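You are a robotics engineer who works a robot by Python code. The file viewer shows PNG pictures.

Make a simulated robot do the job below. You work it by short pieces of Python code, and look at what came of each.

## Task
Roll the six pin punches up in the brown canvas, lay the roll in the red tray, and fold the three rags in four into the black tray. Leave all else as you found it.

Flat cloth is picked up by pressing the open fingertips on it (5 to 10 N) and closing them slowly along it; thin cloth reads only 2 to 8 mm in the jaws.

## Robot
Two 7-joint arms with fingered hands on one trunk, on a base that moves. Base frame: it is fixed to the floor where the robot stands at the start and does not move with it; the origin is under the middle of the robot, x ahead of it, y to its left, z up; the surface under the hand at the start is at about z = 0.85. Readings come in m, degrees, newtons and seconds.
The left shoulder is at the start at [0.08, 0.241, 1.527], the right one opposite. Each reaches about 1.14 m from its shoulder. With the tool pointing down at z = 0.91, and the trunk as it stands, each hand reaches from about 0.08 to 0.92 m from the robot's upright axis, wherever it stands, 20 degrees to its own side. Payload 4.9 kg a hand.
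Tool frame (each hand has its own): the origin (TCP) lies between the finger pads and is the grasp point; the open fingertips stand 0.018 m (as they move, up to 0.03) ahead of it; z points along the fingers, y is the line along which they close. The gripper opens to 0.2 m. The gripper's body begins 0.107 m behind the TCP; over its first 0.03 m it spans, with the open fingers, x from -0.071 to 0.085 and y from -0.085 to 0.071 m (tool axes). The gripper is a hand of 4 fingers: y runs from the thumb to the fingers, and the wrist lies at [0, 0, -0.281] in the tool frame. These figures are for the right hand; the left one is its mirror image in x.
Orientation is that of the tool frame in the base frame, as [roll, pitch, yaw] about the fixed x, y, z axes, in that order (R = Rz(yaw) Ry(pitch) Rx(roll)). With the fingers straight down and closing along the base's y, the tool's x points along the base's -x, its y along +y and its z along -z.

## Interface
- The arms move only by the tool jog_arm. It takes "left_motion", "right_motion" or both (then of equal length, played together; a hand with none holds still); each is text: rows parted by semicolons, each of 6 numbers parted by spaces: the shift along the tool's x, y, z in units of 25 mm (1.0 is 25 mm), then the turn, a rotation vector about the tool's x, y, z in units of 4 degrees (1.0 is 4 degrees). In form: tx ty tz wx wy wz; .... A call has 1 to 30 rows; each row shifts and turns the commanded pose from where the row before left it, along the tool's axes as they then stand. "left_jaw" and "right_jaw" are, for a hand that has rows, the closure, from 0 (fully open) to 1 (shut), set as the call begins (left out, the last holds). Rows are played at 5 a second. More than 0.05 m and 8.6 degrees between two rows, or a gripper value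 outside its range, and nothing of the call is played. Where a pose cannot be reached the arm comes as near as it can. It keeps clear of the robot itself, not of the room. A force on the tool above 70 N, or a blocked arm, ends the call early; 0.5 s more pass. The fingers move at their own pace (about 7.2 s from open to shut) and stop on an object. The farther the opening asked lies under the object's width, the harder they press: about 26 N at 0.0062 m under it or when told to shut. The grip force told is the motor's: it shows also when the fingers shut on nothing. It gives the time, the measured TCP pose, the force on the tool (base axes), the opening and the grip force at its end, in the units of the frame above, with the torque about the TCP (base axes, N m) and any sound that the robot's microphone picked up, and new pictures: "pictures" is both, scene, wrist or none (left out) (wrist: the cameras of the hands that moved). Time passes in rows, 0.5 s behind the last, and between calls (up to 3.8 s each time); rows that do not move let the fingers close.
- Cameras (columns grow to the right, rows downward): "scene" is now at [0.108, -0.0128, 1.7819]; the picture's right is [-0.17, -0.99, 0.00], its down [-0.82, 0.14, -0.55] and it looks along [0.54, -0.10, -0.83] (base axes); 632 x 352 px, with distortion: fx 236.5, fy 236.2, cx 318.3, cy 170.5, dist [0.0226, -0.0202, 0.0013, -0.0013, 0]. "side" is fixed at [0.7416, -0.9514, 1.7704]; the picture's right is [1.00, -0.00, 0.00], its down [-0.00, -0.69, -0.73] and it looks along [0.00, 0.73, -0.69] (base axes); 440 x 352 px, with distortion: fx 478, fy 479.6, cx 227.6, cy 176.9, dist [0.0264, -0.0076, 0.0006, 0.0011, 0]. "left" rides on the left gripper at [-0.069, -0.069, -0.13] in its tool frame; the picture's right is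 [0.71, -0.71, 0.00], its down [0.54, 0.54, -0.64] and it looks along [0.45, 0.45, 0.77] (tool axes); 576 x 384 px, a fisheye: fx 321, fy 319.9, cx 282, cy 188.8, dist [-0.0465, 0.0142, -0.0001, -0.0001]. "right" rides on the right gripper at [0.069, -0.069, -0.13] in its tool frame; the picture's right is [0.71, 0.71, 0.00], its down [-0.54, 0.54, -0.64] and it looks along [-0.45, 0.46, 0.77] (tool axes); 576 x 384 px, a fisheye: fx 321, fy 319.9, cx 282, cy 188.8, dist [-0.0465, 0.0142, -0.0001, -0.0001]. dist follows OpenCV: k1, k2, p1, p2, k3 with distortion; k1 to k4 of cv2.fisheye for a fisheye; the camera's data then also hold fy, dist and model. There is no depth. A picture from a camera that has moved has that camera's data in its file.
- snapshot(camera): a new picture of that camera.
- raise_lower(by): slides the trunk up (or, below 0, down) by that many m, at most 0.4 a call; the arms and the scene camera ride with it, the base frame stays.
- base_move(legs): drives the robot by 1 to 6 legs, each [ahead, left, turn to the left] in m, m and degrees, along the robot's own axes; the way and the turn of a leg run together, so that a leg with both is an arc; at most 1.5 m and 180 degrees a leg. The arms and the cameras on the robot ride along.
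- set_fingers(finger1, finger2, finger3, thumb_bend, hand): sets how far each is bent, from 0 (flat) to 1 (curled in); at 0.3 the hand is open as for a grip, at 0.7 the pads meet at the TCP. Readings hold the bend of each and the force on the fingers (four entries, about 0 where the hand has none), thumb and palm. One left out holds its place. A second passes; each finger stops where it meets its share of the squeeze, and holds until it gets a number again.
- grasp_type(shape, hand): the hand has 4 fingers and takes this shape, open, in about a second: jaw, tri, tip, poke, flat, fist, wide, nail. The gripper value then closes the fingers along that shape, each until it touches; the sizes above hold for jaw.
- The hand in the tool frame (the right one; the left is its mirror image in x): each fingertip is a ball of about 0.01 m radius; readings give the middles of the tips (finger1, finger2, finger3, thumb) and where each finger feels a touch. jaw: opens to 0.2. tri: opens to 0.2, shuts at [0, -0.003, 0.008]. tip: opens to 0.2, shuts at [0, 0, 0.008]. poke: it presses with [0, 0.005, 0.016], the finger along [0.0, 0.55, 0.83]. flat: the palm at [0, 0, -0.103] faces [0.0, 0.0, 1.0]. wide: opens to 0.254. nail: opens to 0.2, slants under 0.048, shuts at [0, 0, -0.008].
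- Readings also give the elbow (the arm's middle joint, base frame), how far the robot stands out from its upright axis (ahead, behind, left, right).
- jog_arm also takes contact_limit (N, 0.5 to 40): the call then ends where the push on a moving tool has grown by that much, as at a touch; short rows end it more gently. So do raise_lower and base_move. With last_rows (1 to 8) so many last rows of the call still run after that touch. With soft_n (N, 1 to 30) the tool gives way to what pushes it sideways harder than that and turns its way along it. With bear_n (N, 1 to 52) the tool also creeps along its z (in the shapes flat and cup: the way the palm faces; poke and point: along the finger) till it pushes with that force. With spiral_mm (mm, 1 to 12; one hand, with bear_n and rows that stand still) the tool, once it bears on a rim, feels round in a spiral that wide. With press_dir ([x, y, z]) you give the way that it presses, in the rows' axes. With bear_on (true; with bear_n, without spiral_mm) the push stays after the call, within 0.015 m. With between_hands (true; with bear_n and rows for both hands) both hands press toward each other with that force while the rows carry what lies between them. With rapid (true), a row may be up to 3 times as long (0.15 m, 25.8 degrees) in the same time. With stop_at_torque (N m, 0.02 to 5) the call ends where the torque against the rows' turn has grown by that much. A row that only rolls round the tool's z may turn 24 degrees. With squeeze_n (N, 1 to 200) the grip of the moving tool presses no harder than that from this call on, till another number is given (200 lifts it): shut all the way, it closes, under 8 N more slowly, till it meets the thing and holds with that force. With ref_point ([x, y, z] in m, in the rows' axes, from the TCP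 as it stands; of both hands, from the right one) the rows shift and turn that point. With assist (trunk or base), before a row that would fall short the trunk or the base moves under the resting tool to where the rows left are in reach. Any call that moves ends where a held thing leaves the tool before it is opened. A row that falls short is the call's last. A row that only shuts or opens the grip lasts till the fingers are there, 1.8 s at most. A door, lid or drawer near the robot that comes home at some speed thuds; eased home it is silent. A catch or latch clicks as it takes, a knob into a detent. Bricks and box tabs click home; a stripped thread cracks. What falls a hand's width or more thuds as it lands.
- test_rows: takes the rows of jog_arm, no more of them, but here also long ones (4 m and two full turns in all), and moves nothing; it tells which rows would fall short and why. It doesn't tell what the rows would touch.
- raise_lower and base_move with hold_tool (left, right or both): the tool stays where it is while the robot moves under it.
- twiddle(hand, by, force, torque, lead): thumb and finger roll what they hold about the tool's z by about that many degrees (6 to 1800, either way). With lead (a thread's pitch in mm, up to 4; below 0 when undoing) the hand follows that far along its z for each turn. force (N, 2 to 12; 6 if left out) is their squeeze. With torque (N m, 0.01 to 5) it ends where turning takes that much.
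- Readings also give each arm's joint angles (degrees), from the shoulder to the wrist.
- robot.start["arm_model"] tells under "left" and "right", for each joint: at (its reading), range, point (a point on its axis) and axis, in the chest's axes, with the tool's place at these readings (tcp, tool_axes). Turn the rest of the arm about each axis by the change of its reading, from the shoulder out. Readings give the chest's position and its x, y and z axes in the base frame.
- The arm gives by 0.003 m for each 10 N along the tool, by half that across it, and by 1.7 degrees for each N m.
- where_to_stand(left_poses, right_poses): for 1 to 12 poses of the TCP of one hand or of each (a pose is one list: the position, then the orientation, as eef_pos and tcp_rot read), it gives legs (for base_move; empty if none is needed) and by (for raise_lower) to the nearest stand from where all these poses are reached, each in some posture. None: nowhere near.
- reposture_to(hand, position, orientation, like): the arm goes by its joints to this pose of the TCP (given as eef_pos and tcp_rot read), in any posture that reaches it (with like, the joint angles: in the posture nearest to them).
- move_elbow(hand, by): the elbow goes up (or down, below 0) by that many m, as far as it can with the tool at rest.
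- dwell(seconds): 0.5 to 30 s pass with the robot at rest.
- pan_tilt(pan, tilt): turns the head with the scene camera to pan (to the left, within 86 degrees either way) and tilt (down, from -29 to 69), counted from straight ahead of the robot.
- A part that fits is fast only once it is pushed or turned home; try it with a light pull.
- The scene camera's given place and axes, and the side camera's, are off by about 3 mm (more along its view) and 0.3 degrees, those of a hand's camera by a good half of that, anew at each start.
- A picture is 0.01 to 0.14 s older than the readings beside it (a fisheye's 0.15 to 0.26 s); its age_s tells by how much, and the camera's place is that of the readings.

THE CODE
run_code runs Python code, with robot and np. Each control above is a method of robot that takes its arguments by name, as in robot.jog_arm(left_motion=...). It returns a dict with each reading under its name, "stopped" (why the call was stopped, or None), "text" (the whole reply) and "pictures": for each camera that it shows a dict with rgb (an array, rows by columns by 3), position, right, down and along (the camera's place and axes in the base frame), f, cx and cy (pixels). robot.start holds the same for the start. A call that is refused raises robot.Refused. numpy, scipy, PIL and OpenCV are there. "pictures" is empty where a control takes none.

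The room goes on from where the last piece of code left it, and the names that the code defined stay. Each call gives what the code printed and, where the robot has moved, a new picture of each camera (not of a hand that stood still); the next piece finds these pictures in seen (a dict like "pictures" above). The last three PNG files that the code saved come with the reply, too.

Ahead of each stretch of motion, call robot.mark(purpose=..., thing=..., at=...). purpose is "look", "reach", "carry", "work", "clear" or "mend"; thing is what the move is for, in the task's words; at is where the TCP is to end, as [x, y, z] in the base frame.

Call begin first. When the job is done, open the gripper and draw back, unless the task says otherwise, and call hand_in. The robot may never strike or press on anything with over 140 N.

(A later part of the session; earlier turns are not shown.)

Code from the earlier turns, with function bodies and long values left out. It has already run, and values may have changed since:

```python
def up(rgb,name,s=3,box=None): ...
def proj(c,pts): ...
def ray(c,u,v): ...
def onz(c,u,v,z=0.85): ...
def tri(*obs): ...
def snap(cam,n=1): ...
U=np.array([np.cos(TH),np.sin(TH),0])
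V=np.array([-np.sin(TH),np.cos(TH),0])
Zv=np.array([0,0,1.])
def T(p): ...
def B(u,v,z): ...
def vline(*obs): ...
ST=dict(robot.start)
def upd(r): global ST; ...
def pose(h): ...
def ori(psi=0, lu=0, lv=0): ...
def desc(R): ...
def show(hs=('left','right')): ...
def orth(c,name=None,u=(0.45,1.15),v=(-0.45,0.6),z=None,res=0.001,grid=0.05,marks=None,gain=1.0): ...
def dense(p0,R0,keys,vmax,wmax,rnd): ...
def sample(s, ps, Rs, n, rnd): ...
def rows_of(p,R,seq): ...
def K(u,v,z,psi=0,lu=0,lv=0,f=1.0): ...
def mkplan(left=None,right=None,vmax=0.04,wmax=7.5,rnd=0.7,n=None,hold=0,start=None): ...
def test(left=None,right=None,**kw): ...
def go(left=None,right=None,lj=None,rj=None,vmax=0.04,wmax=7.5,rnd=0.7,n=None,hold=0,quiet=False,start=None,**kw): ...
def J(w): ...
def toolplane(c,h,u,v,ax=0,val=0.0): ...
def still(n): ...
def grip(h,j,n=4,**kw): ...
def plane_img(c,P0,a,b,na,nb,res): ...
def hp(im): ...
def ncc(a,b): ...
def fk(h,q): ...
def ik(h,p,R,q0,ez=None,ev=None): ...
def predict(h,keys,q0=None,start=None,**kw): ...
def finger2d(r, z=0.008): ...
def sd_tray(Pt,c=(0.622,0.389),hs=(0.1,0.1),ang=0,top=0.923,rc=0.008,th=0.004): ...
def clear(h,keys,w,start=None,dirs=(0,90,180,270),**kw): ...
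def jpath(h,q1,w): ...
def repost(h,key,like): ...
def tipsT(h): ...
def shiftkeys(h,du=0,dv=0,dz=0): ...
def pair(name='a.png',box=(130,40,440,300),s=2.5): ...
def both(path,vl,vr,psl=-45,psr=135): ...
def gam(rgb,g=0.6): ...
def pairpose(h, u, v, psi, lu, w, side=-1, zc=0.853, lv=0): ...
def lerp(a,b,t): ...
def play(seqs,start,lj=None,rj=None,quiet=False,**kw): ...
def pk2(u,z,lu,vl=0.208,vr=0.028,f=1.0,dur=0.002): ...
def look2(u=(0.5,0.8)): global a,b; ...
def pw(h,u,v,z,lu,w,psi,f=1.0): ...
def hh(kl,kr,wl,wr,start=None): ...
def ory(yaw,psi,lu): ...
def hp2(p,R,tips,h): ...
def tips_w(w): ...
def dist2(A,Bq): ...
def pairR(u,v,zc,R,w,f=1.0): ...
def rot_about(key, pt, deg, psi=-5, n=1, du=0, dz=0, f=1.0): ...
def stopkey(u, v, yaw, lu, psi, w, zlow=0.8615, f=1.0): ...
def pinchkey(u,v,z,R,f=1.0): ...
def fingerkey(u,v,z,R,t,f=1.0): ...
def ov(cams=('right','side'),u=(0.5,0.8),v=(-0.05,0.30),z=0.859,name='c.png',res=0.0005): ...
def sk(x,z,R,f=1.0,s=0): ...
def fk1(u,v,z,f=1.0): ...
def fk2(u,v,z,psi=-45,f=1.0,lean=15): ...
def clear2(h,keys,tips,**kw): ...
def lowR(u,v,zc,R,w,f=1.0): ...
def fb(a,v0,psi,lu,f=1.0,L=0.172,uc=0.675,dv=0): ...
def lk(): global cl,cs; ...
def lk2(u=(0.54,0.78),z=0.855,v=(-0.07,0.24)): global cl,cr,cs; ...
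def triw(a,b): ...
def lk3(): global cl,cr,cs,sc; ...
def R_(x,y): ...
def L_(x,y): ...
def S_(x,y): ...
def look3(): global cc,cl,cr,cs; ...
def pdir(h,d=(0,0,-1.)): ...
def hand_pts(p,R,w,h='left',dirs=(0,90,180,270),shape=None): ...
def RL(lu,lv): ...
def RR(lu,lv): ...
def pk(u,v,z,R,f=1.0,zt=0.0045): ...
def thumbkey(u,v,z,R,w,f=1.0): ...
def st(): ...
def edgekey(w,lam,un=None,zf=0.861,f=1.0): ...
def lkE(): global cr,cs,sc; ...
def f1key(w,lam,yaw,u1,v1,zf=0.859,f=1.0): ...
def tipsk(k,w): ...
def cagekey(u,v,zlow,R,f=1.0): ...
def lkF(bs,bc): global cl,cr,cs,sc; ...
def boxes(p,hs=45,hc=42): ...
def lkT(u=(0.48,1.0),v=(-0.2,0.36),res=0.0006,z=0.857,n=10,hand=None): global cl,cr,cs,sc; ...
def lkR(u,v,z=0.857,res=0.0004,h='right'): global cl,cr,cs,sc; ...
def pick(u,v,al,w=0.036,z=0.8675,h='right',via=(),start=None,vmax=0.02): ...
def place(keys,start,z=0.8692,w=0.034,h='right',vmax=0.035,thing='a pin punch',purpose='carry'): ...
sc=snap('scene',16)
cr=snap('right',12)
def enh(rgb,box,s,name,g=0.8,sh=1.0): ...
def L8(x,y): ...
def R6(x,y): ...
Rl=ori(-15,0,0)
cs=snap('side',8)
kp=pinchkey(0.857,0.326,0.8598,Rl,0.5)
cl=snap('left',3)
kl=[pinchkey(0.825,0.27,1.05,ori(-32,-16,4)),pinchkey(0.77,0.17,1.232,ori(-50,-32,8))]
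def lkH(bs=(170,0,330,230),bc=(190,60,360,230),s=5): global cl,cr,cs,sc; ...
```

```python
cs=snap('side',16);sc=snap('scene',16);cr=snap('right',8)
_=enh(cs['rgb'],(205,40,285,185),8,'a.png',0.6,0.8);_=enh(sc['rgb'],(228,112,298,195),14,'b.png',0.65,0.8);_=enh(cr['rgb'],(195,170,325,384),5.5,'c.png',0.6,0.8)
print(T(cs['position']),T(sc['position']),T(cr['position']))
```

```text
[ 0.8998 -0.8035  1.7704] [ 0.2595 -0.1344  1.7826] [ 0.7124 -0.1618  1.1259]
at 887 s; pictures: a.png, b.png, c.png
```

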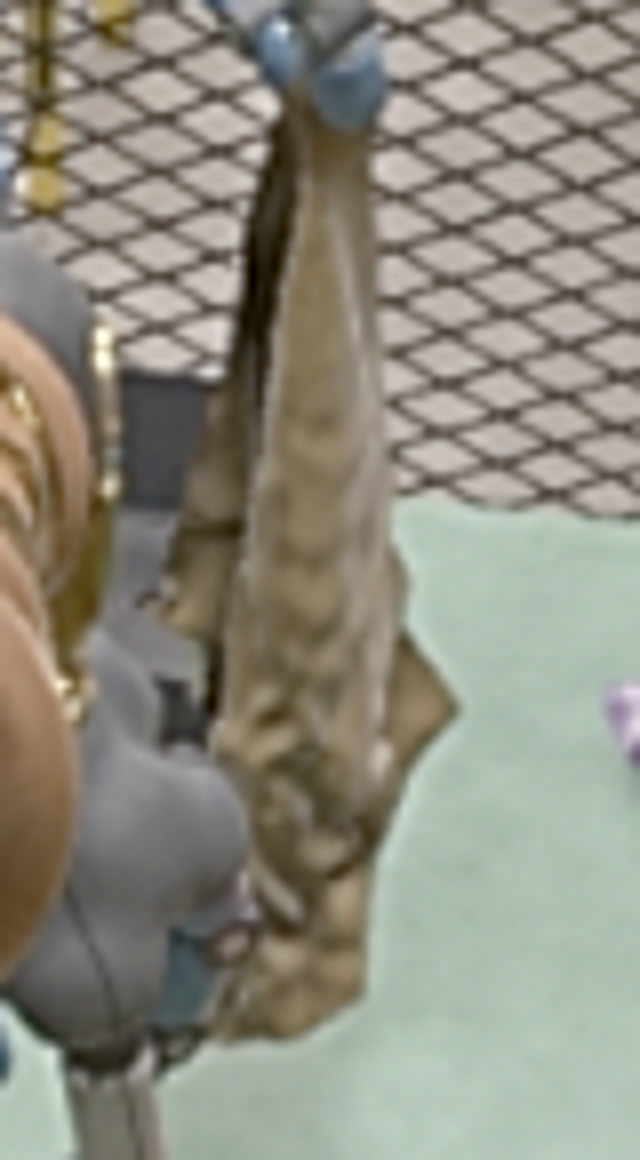

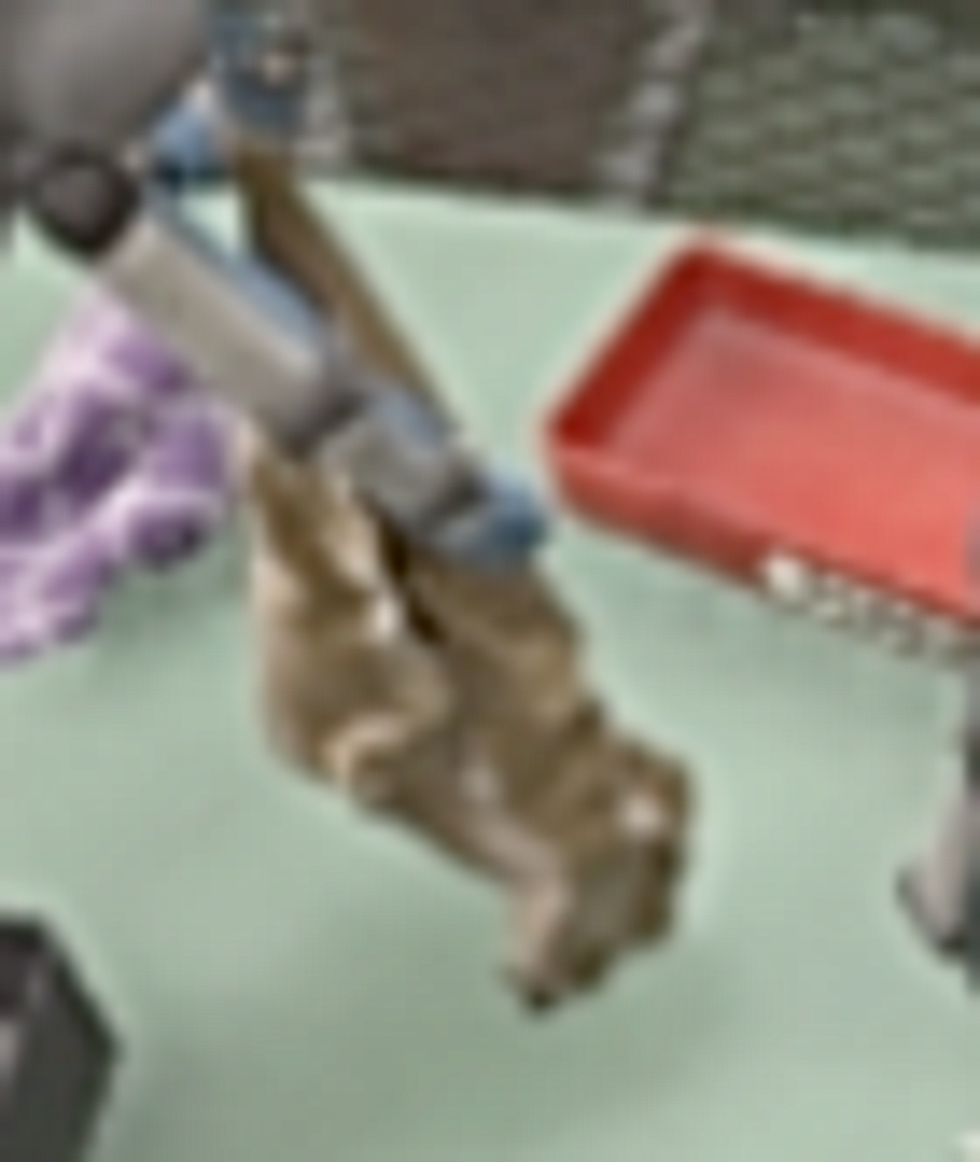

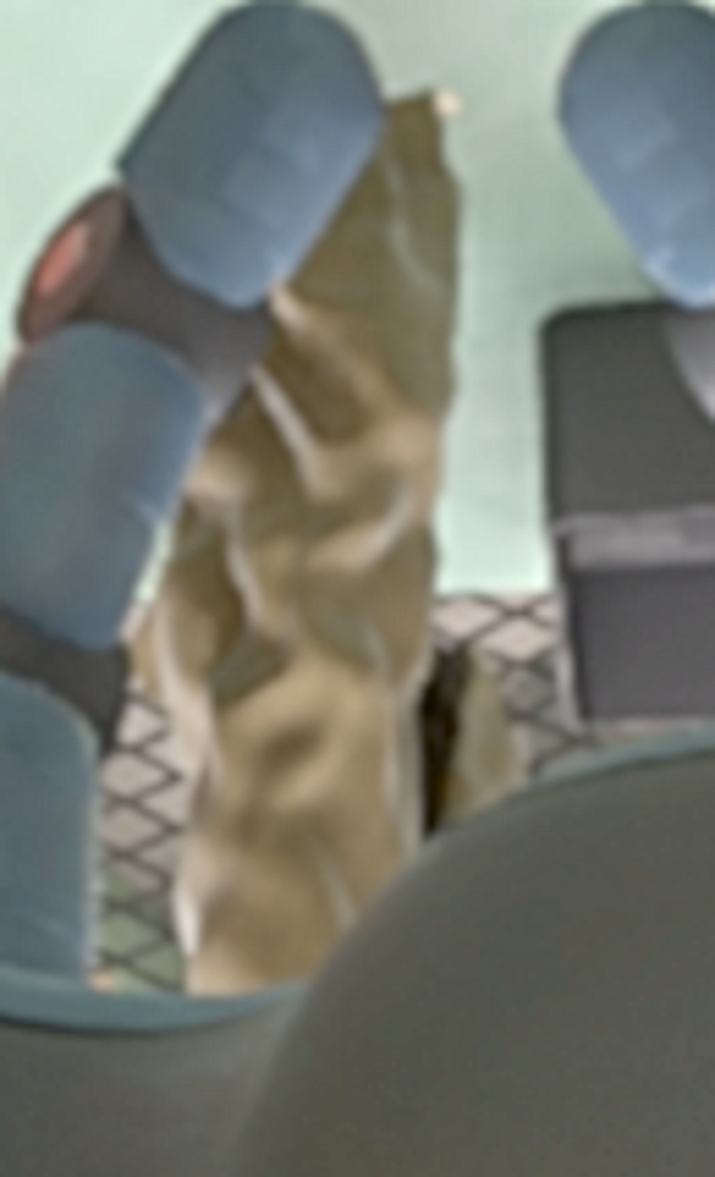

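```python
PL=pose('left')[0]+pose('left')[1].apply([0,0,0.011])
for n,obs in [('near a',[(cs,223.1,115),(sc,252.6,167)]),('near b',[(cs,223.1,115),(sc,255.5,156)]),('near c',[(cs,223.1,115),(cr,289.5,312)]),('near fold',[(cs,231,119.5),(sc,255,169),(cr,278,288)]),('far',[(cs,261.9,128.7),(cr,218.6,288)]),('low',[(cs,231,170),(sc,266.5,183.5),(cr,277,189)])]:
    p,e=tri(*obs);print(n,T(p),e,round(np.linalg.norm(p-PL),3),[np.round(proj(c,np.array([p]))[0],1).tolist() for c in (cs,sc,cr)])
```

```text
near a [0.7158 0.1759 1.0484] [0.0039, 0.0039] 0.189 [[224.1, 113.8], [253.1, 167.9], [304.5, 326.5]]
near b [0.7298 0.1532 1.081 ] [0.019, 0.019] 0.155 [[227.9, 109.0], [258.3, 160.5], [290.8, 353.3]]
near c [0.7217 0.179  1.0356] [0.011, 0.011] 0.2 [[226.6, 117.5], [253.6, 168.4], [298.6, 316.4]]
near fold [0.7372 0.1872 1.0086] [0.0143, 0.003, 0.0123] 0.224 [[233.0, 124.6], [254.2, 168.8], [284.3, 296.6]]
far [0.8148 0.1963 0.9953] [0.0034, 0.0034] 0.24 [[262.6, 129.8], [258.3, 155.0], [220.6, 290.0]]
low [0.7422 0.1599 0.8774] [0.0058, 0.0082, 0.0027] 0.353 [[232.7, 168.9], [267.3, 185.2], [276.4, 191.0]]
at 887 s; pictures: none, as the robot has not moved
```

```python
for psi,lu,lv in [(135,-55,-30),(135,-45,-45),(135,-62,-15)]:
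    Rr=ori(psi,lu,lv);z=Rr.apply([0,0,1]);print('tool z',T(z))
    kr=[pinchkey(0.66,0.05,1.05,ori(133,lu*.6,lv*.6)),pinchkey(*(np.array([0.722,0.178,1.04])-0.045*T(z)),Rr),pinchkey(0.722,0.178,1.04,Rr)]
    predict('right',kr);hh(None,kr,0.0,0.05);test(right=kr)
```

```text
tool z [ 0.7798  0.4253 -0.4594]
right pred elbow v range -0.4756 -0.2497 end [ 0.7057 -0.2497  1.3615] q [   7.   71. -124.  107.   -1.  -88.   10.] maxerr 0.0
hand-hand mm [77. 63. 52. 30. 20. 21. 25. 36. 47. 49. 53.]
11 rows: every row is in reach
right fingertips at the last pose, as now bent (base frame): [[0.733, 0.035, 1.018], [0.73, 0.07, 1.034], [0.751, 0.057, 1.064], [0.753, 0.023, 1.047]]
tool z [ 0.6336  0.6336 -0.444 ]
right pred elbow v range -0.4796 -0.3694 end [ 0.689  -0.3694  1.2979] q [  25.   62. -121.  111.  -16.  -68.    6.] maxerr 0.0
hand-hand mm [78. 67. 60. 43. 32. 23. 17. 14. 15. 23. 30.]
11 rows: every row is in reach
right fingertips at the last pose, as now bent (base frame): [[0.732, 0.039, 1.016], [0.726, 0.068, 1.041], [0.751, 0.053, 1.065], [0.757, 0.024, 1.041]]
tool z [ 0.872   0.211  -0.4417]
right pred elbow v range -0.4727 -0.1561 end [ 0.6818 -0.1571  1.3961] q [  -6.   76. -126.   99.   16.  -99.   10.] maxerr 0.0
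hand-hand mm [77. 62. 51. 25. 12. 17. 30. 48. 51. 57. 58. 59.]
12 rows: every row is in reach
right fingertips at the last pose, as now bent (base frame): [[0.732, 0.031, 1.019], [0.734, 0.069, 1.028], [0.751, 0.061, 1.061], [0.749, 0.023, 1.053]]
at 887 s; pictures: scene, side
```

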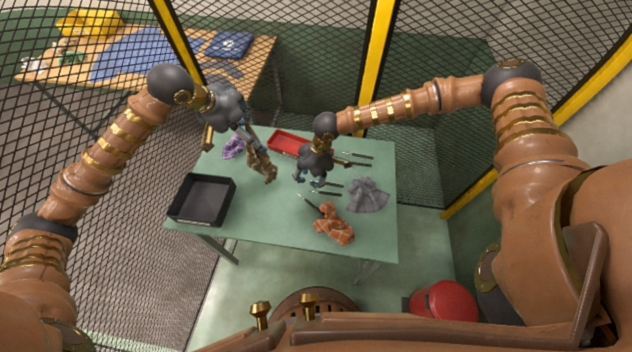

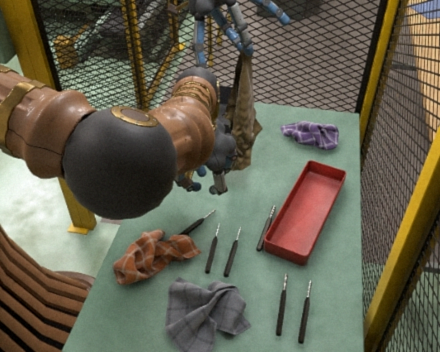

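```python
_hp0=hand_pts
def hand_pts(p,R,w,h='left',dirs=(0,90,180,270),shape=None):
    P,rad=_hp0(p,R,w,h,dirs,shape)
    ex=np.array([[0,0,-0.135],[0,0,-0.17],[0,0,-0.2],[0,0,-0.23],[0,0,-0.281]]);W=p+R.apply(ex)
    E=np.c_[W@U,W@V,W[:,2]];rr=np.array([0.045,0.042,0.036,0.036,0.055])
    if (shape or ST.get(h+'_shape'))in('tip','nail') and w<0.012:
        ex=np.array([[s*x,0,z] for s in(1,-1) for x,z in((0.117,0.007),(0.108,-0.02),(0.095,-0.045))]);W=p+R.apply(ex)
        E=np.r_[E,np.c_[W@U,W@V,W[:,2]]];rr=np.r_[rr,[0.011]*6]
    return np.r_[P,E],np.r_[rad,rr]
Rr=ori(135,-66,-30);z=T(Rr.apply([0,0,1]));print(z)
C=np.array([0.722,0.178,1.04])
kr=[pinchkey(0.655,-0.01,1.01,ori(133,-42,-24)),pinchkey(*(C-0.055*z),Rr),pinchkey(*C,Rr)]
predict('right',kr);hh(None,kr,0.0,0.05);clear('right',kr,0.05);test(right=kr)
```

```text
[ 0.8682  0.3946 -0.3007]
right pred elbow v range -0.4867 -0.2611 end [ 0.6711 -0.2611  1.2898] q [   8.   61. -121.  102.  -17.  -95.    2.] maxerr 0.0
hand-hand mm [84. 84. 90. 87. 89. 97. 95. 79. 64. 62. 71. 79. 75. 75.]
right clearance mm black,red,table,lfence,bfence [112.1 154.  118.5 334.3 348.8] at rows [13  0  6 13  0]
14 rows: every row is in reach
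right fingertips at the last pose, as now bent (base frame): [[0.737, 0.035, 1.016], [0.733, 0.07, 1.031], [0.747, 0.057, 1.065], [0.751, 0.022, 1.05]]
at 887 s; pictures: scene, side
```

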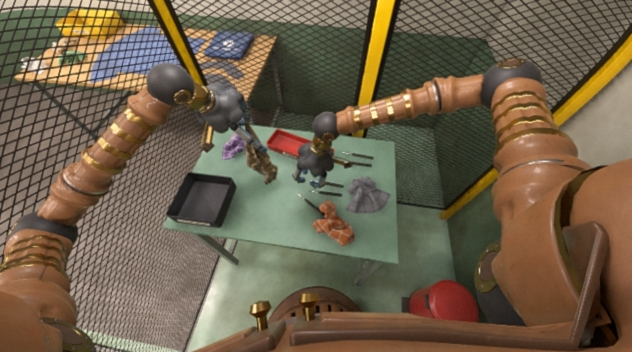

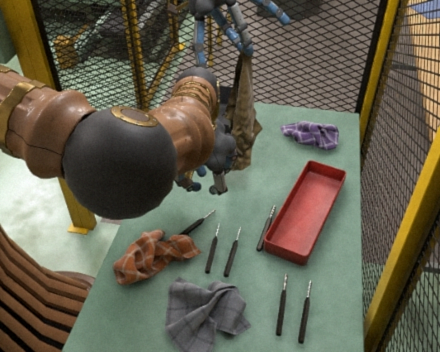

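```python
robot.mark(purpose='reach',thing='the brown canvas',at=[float(x) for x in kr[-1][0]])
r=go(right=kr[:2],rj=J(0.05),vmax=0.035,wmax=7,hold=1)
cs=snap('side',10);sc=snap('scene',10);cr=snap('right',5)
_=enh(cs['rgb'],(180,40,290,185),7,'a.png',0.6,0.8);_=enh(sc['rgb'],(222,112,312,205),11,'b.png',0.65,0.8);up(gam(cr['rgb'],0.65),'c.png',2.4)
```

```text
t 889.7 stopped None
right uvz [0.6667 0.1538 1.059 ] psi,lu,lv [134.8 -66.2 -30. ] F [-2.2, 1.8, -1.2] w 0.0502 grip 0.0 ff [0.1, 0.1, 0.0, 0.1, 0.0, 0.0] 
    elbow [ 0.6696 -0.2564  1.289 ] q [7.4, 60.5, -123.0, 109.0, -17.5, -103.6, 2.2]
    err right [-0.0006  0.0007  0.0001] 0.22 rows 14
    ["right joints allow a turn about the tool's z of: [210.0, -210.0]", 'stops so far: 1']
at 890 s; pictures: scene, right, side, a.png, b.png, c.png
```

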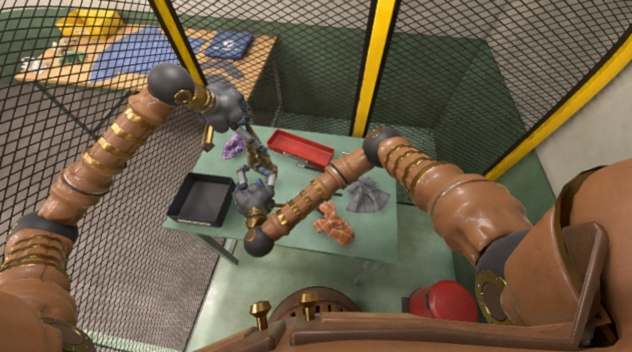

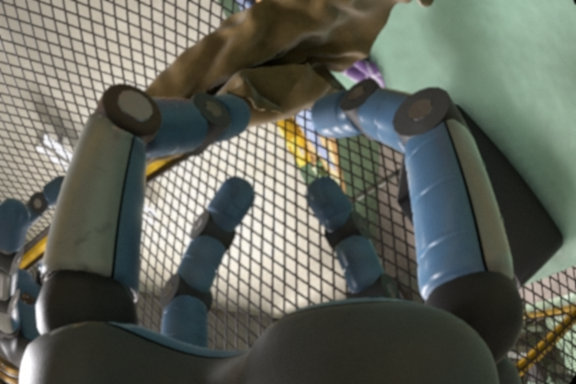

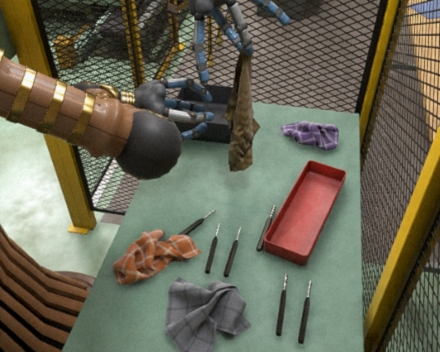

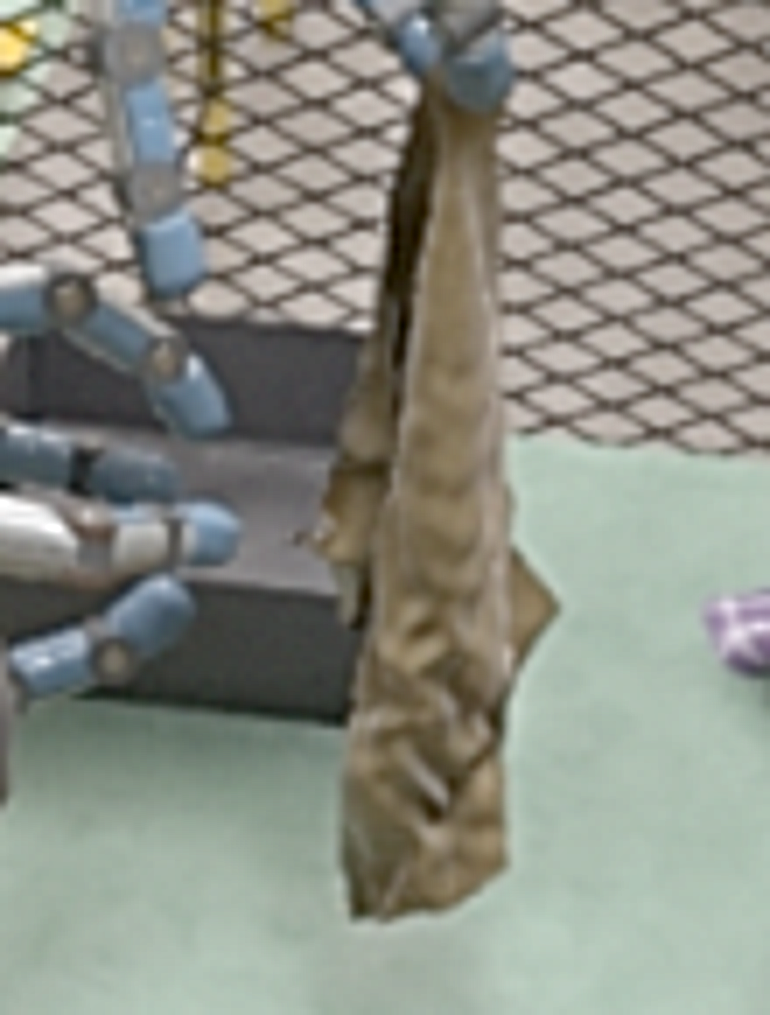

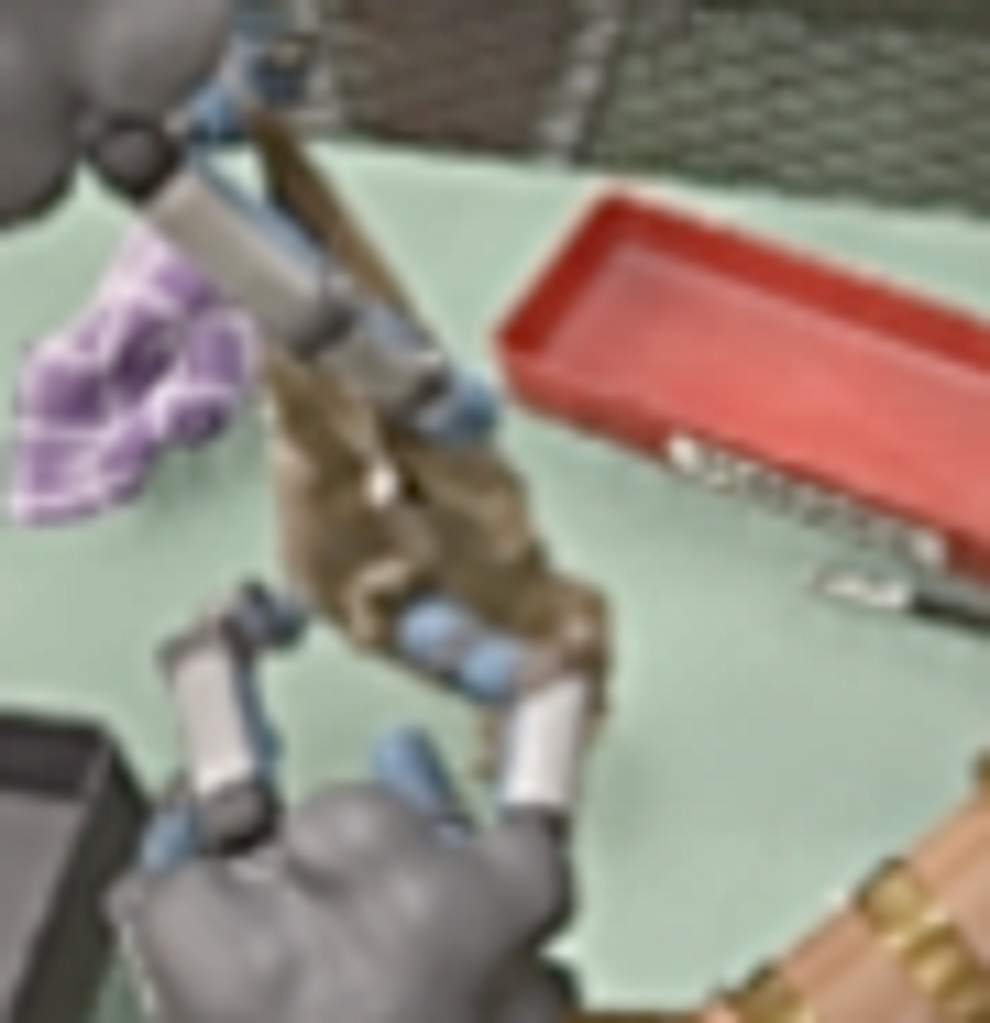

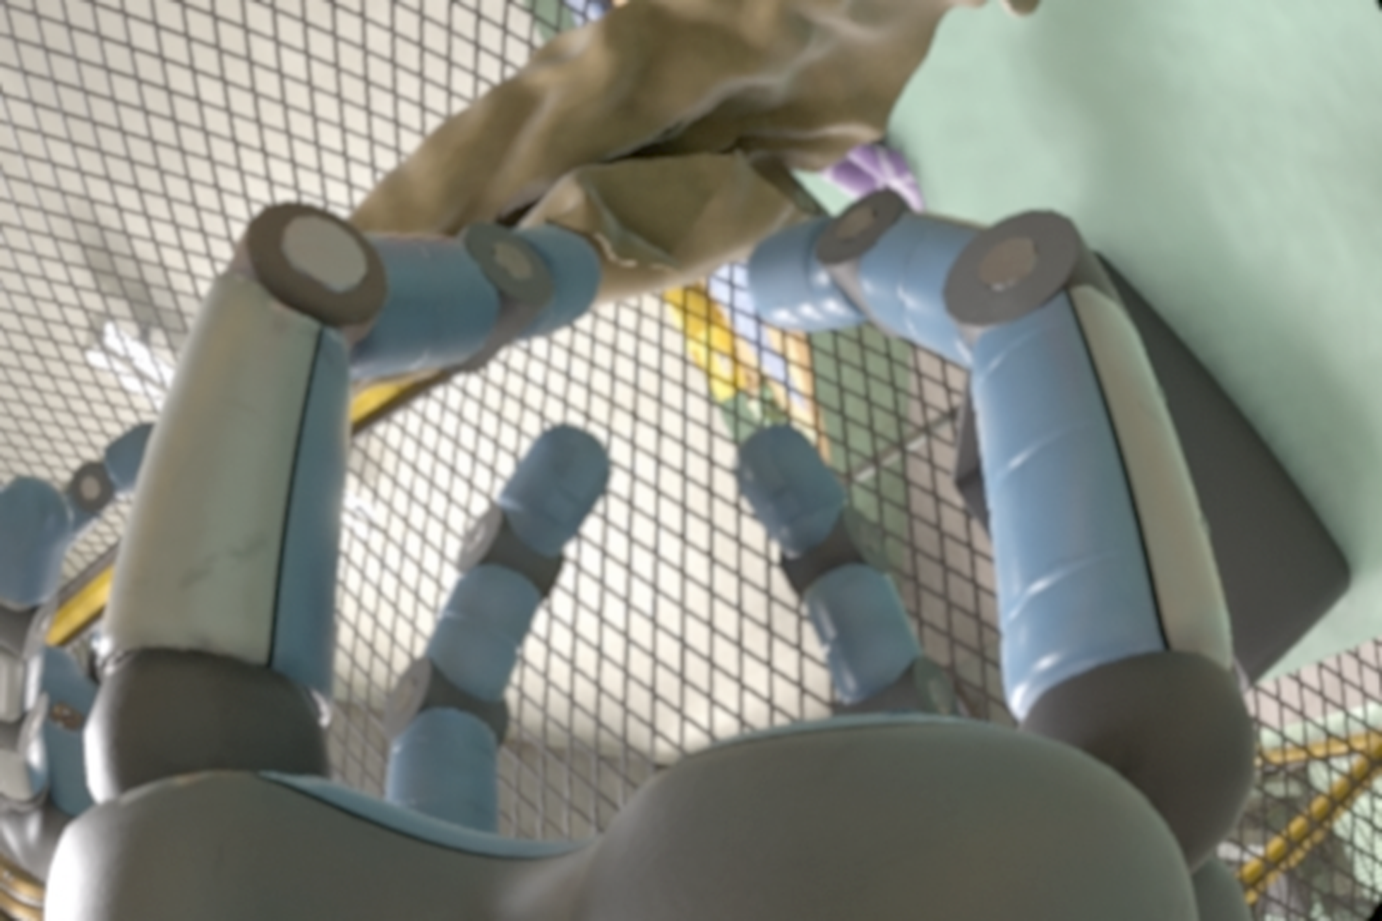

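```python
_=enh(cr['rgb'],(190,30,380,150),7,'a.png',0.55,1.0)
p0,R0=pose('right')
for n,obs in [('tip',[(cs,222.3,116.8),(cr,281,111.5)]),('tip3',[(cs,222.3,116.8),(cr,281,111.5),(sc,254.3,167)]),('bot',[(cs,230,129),(cr,338,91)]),('b2',[(cs,231,120),(cr,308,63)]),('up',[(cs,228,107),(cr,238,71)])]:
    p,e=tri(*obs);print(n,T(p),e,'tool',np.round(R0.inv().apply(p-p0),4),round(np.linalg.norm(p-PL),3))
```

```text
tip [0.7132 0.168  1.0423] [0.0019, 0.0019] tool [ 0.0037 -0.0053  0.051 ] 0.196
tip3 [0.7169 0.172  1.0432] [0.0051, 0.0032, 0.006] tool [ 0.0007 -0.0041  0.0554] 0.194
bot [0.7283 0.1906 0.9928] [0.0019, 0.0019] tool [0.0365 0.0224 0.0877] 0.241
b2 [0.7365 0.1722 1.0174] [0.0138, 0.0138] tool [ 0.0215 -0.0047  0.0803] 0.215
up [0.7349 0.1527 1.0659] [0.0186, 0.0186] tool [-0.0132 -0.036   0.0567] 0.168
at 890 s; pictures: a.png
```

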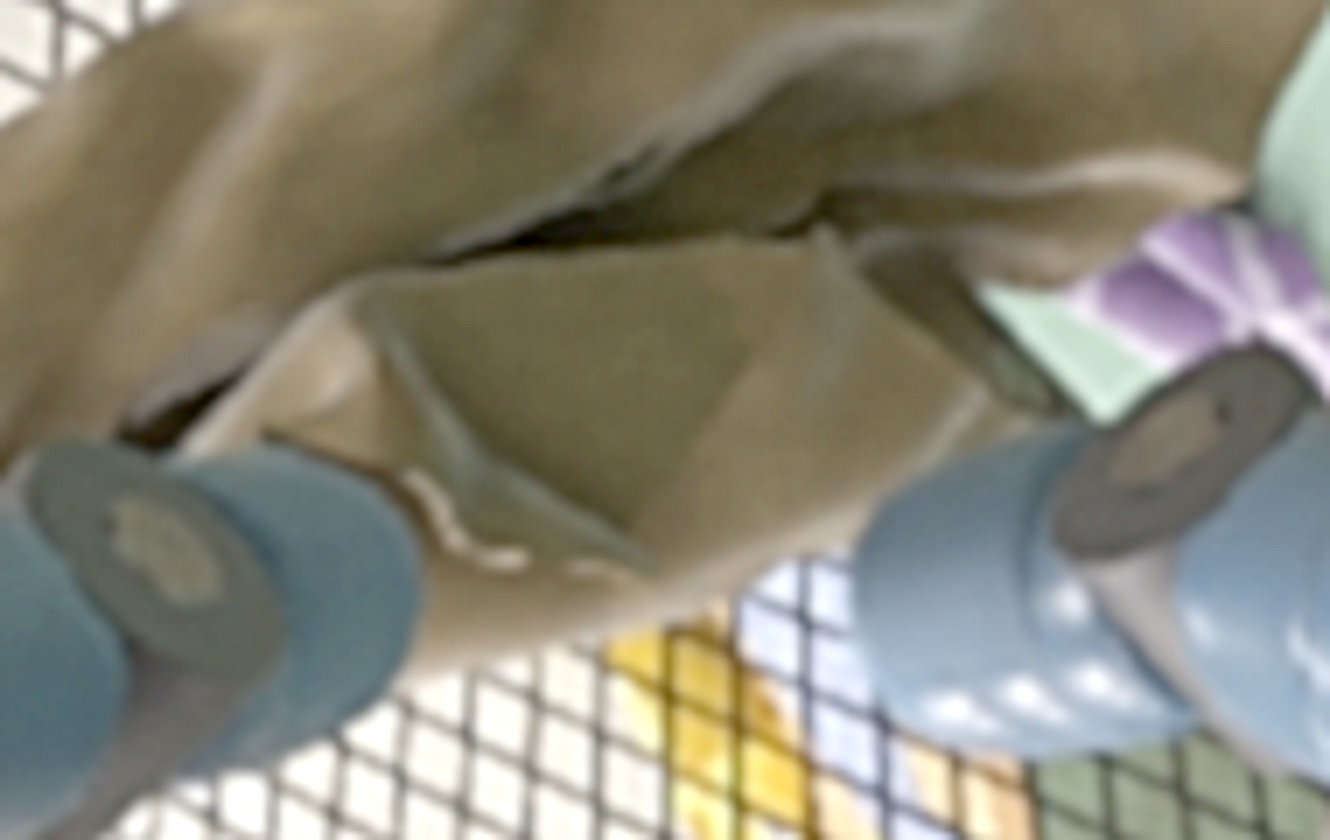

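```python
k=(p0+R0.apply([-0.001,-0.005,0.058]),R0,1.0)
r=go(right=[k],rj=J(0.038),vmax=0.015,hold=0)
r=grip('right',1.0,7)
cs=snap('side',6);cr=snap('right',4)
_=enh(cs['rgb'],(180,40,290,185),7,'a.png',0.6,0.8);up(gam(cr['rgb'],0.6),'c.png',2.4)
```

```text
t 891.4 stopped None
right uvz [0.7196 0.1733 1.0441] psi,lu,lv [134.9 -66.2 -30.1] F [-2.7, -0.9, -0.5] w 0.038 grip 0.1 ff [0.0, 0.1, 0.2, 0.0, 0.0, 0.1] 
    elbow [ 0.6763 -0.2593  1.298 ] q [8.0, 61.8, -121.9, 102.5, -16.2, -95.9, 3.2]
    err right [-0.0001  0.0003 -0.0002] 0.1 rows 6
    ["right joints allow a turn about the tool's z of: [230.0, -210.0]", 'stops so far: 1']
t 894.3 stopped None
right uvz [0.7196 0.1734 1.0441] psi,lu,lv [134.9 -66.2 -30.1] F [-2.8, -1.0, -0.7] w 0.0 grip 26.1 ff [0.0, 0.0, 0.0, 0.0, 0.1, 0.0] 
    elbow [ 0.6763 -0.2593  1.298 ] q [8.0, 61.8, -121.9, 102.5, -16.2, -95.8, 3.2]
   tips [[0.0108, 0.0001, 0.0108], [0.0007, 0.0082, 0.0119], [-0.0091, 0.0016, 0.0138], [-0.0002, -0.0068, 0.0118]]
at 899 s; pictures: scene, right, side, a.png, c.png
```

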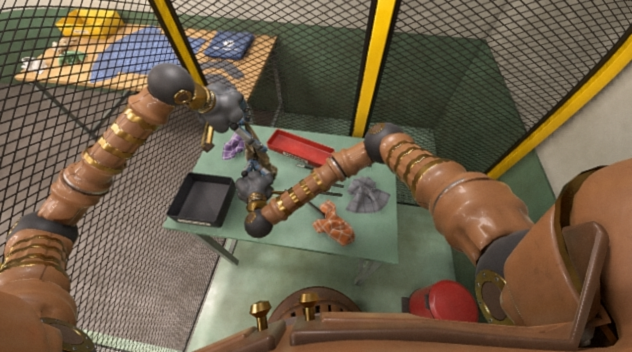

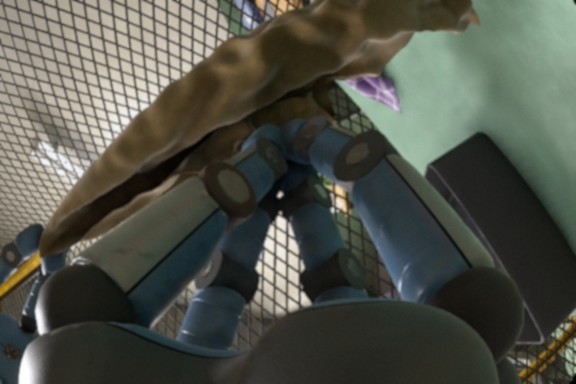

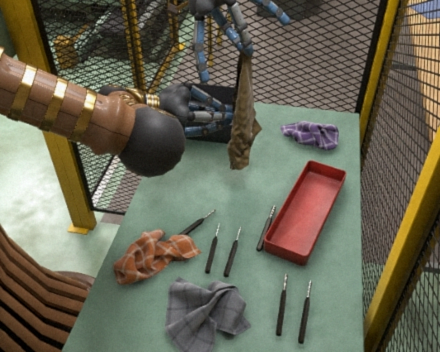

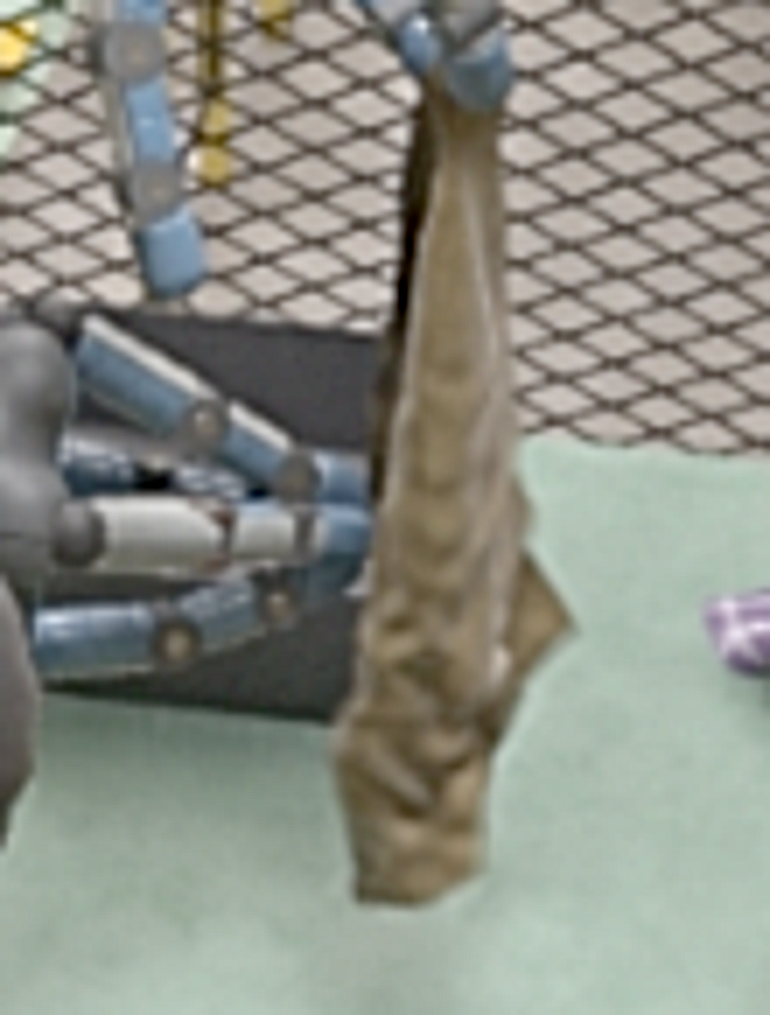

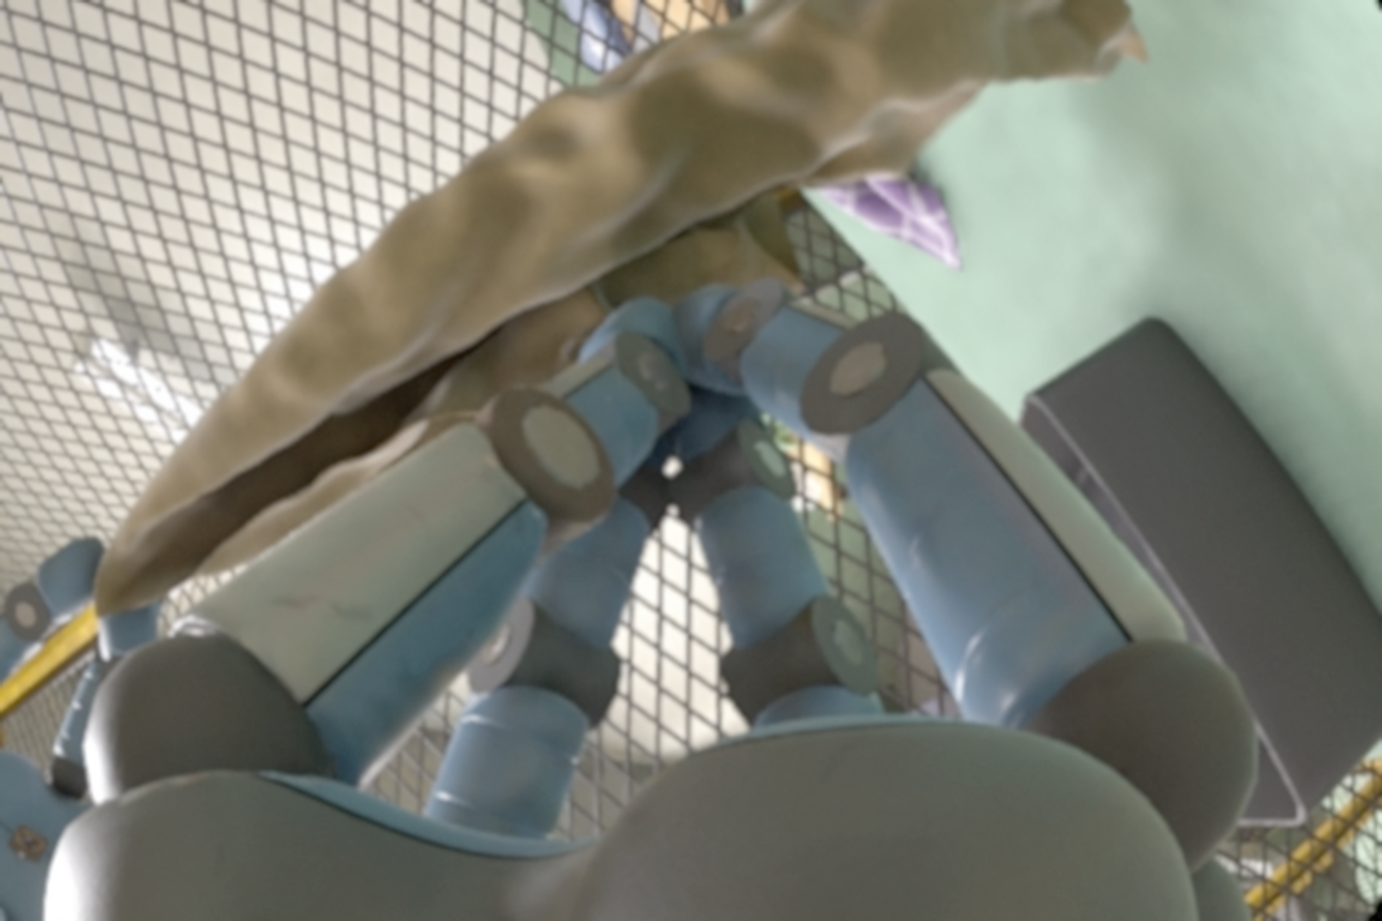

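```python
p1,R1=pose('right')
k2=(p1+R1.apply([0,0,-0.04])+Zv*0.008,R1,1.0)
robot.mark(purpose='mend',thing='the brown canvas',at=[float(x) for x in k2[0]])
r=go(right=[k2],vmax=0.012,hold=1)
cs=snap('side',4);cs=snap('side',8);cr=snap('right',4);sc=snap('scene',8)
_=enh(cs['rgb'],(180,40,290,185),7,'a.png',0.6,0.8);up(gam(cr['rgb'],0.6),'c.png',2.4);_=enh(sc['rgb'],(222,112,312,205),11,'b.png',0.65,0.8)
```

```text
t 901.5 stopped None
right uvz [0.6846 0.1575 1.0641] psi,lu,lv [134.8 -66.2 -30. ] F [-2.0, -0.5, -2.0] w 0.0 grip 2.6 ff [0.0, 0.0, 0.1, 0.1, 0.0, 0.1] 
    elbow [ 0.6748 -0.2626  1.295 ] q [8.5, 61.4, -122.3, 108.5, -17.0, -101.5, 1.5]
    err right [-0.0003 -0.      0.0001] 0.1 rows 7
    ["right joints allow a turn about the tool's z of: [220.0, -210.0]", 'stops so far: 1']
at 902 s; pictures: scene, right, side, a.png, c.png, b.png
```

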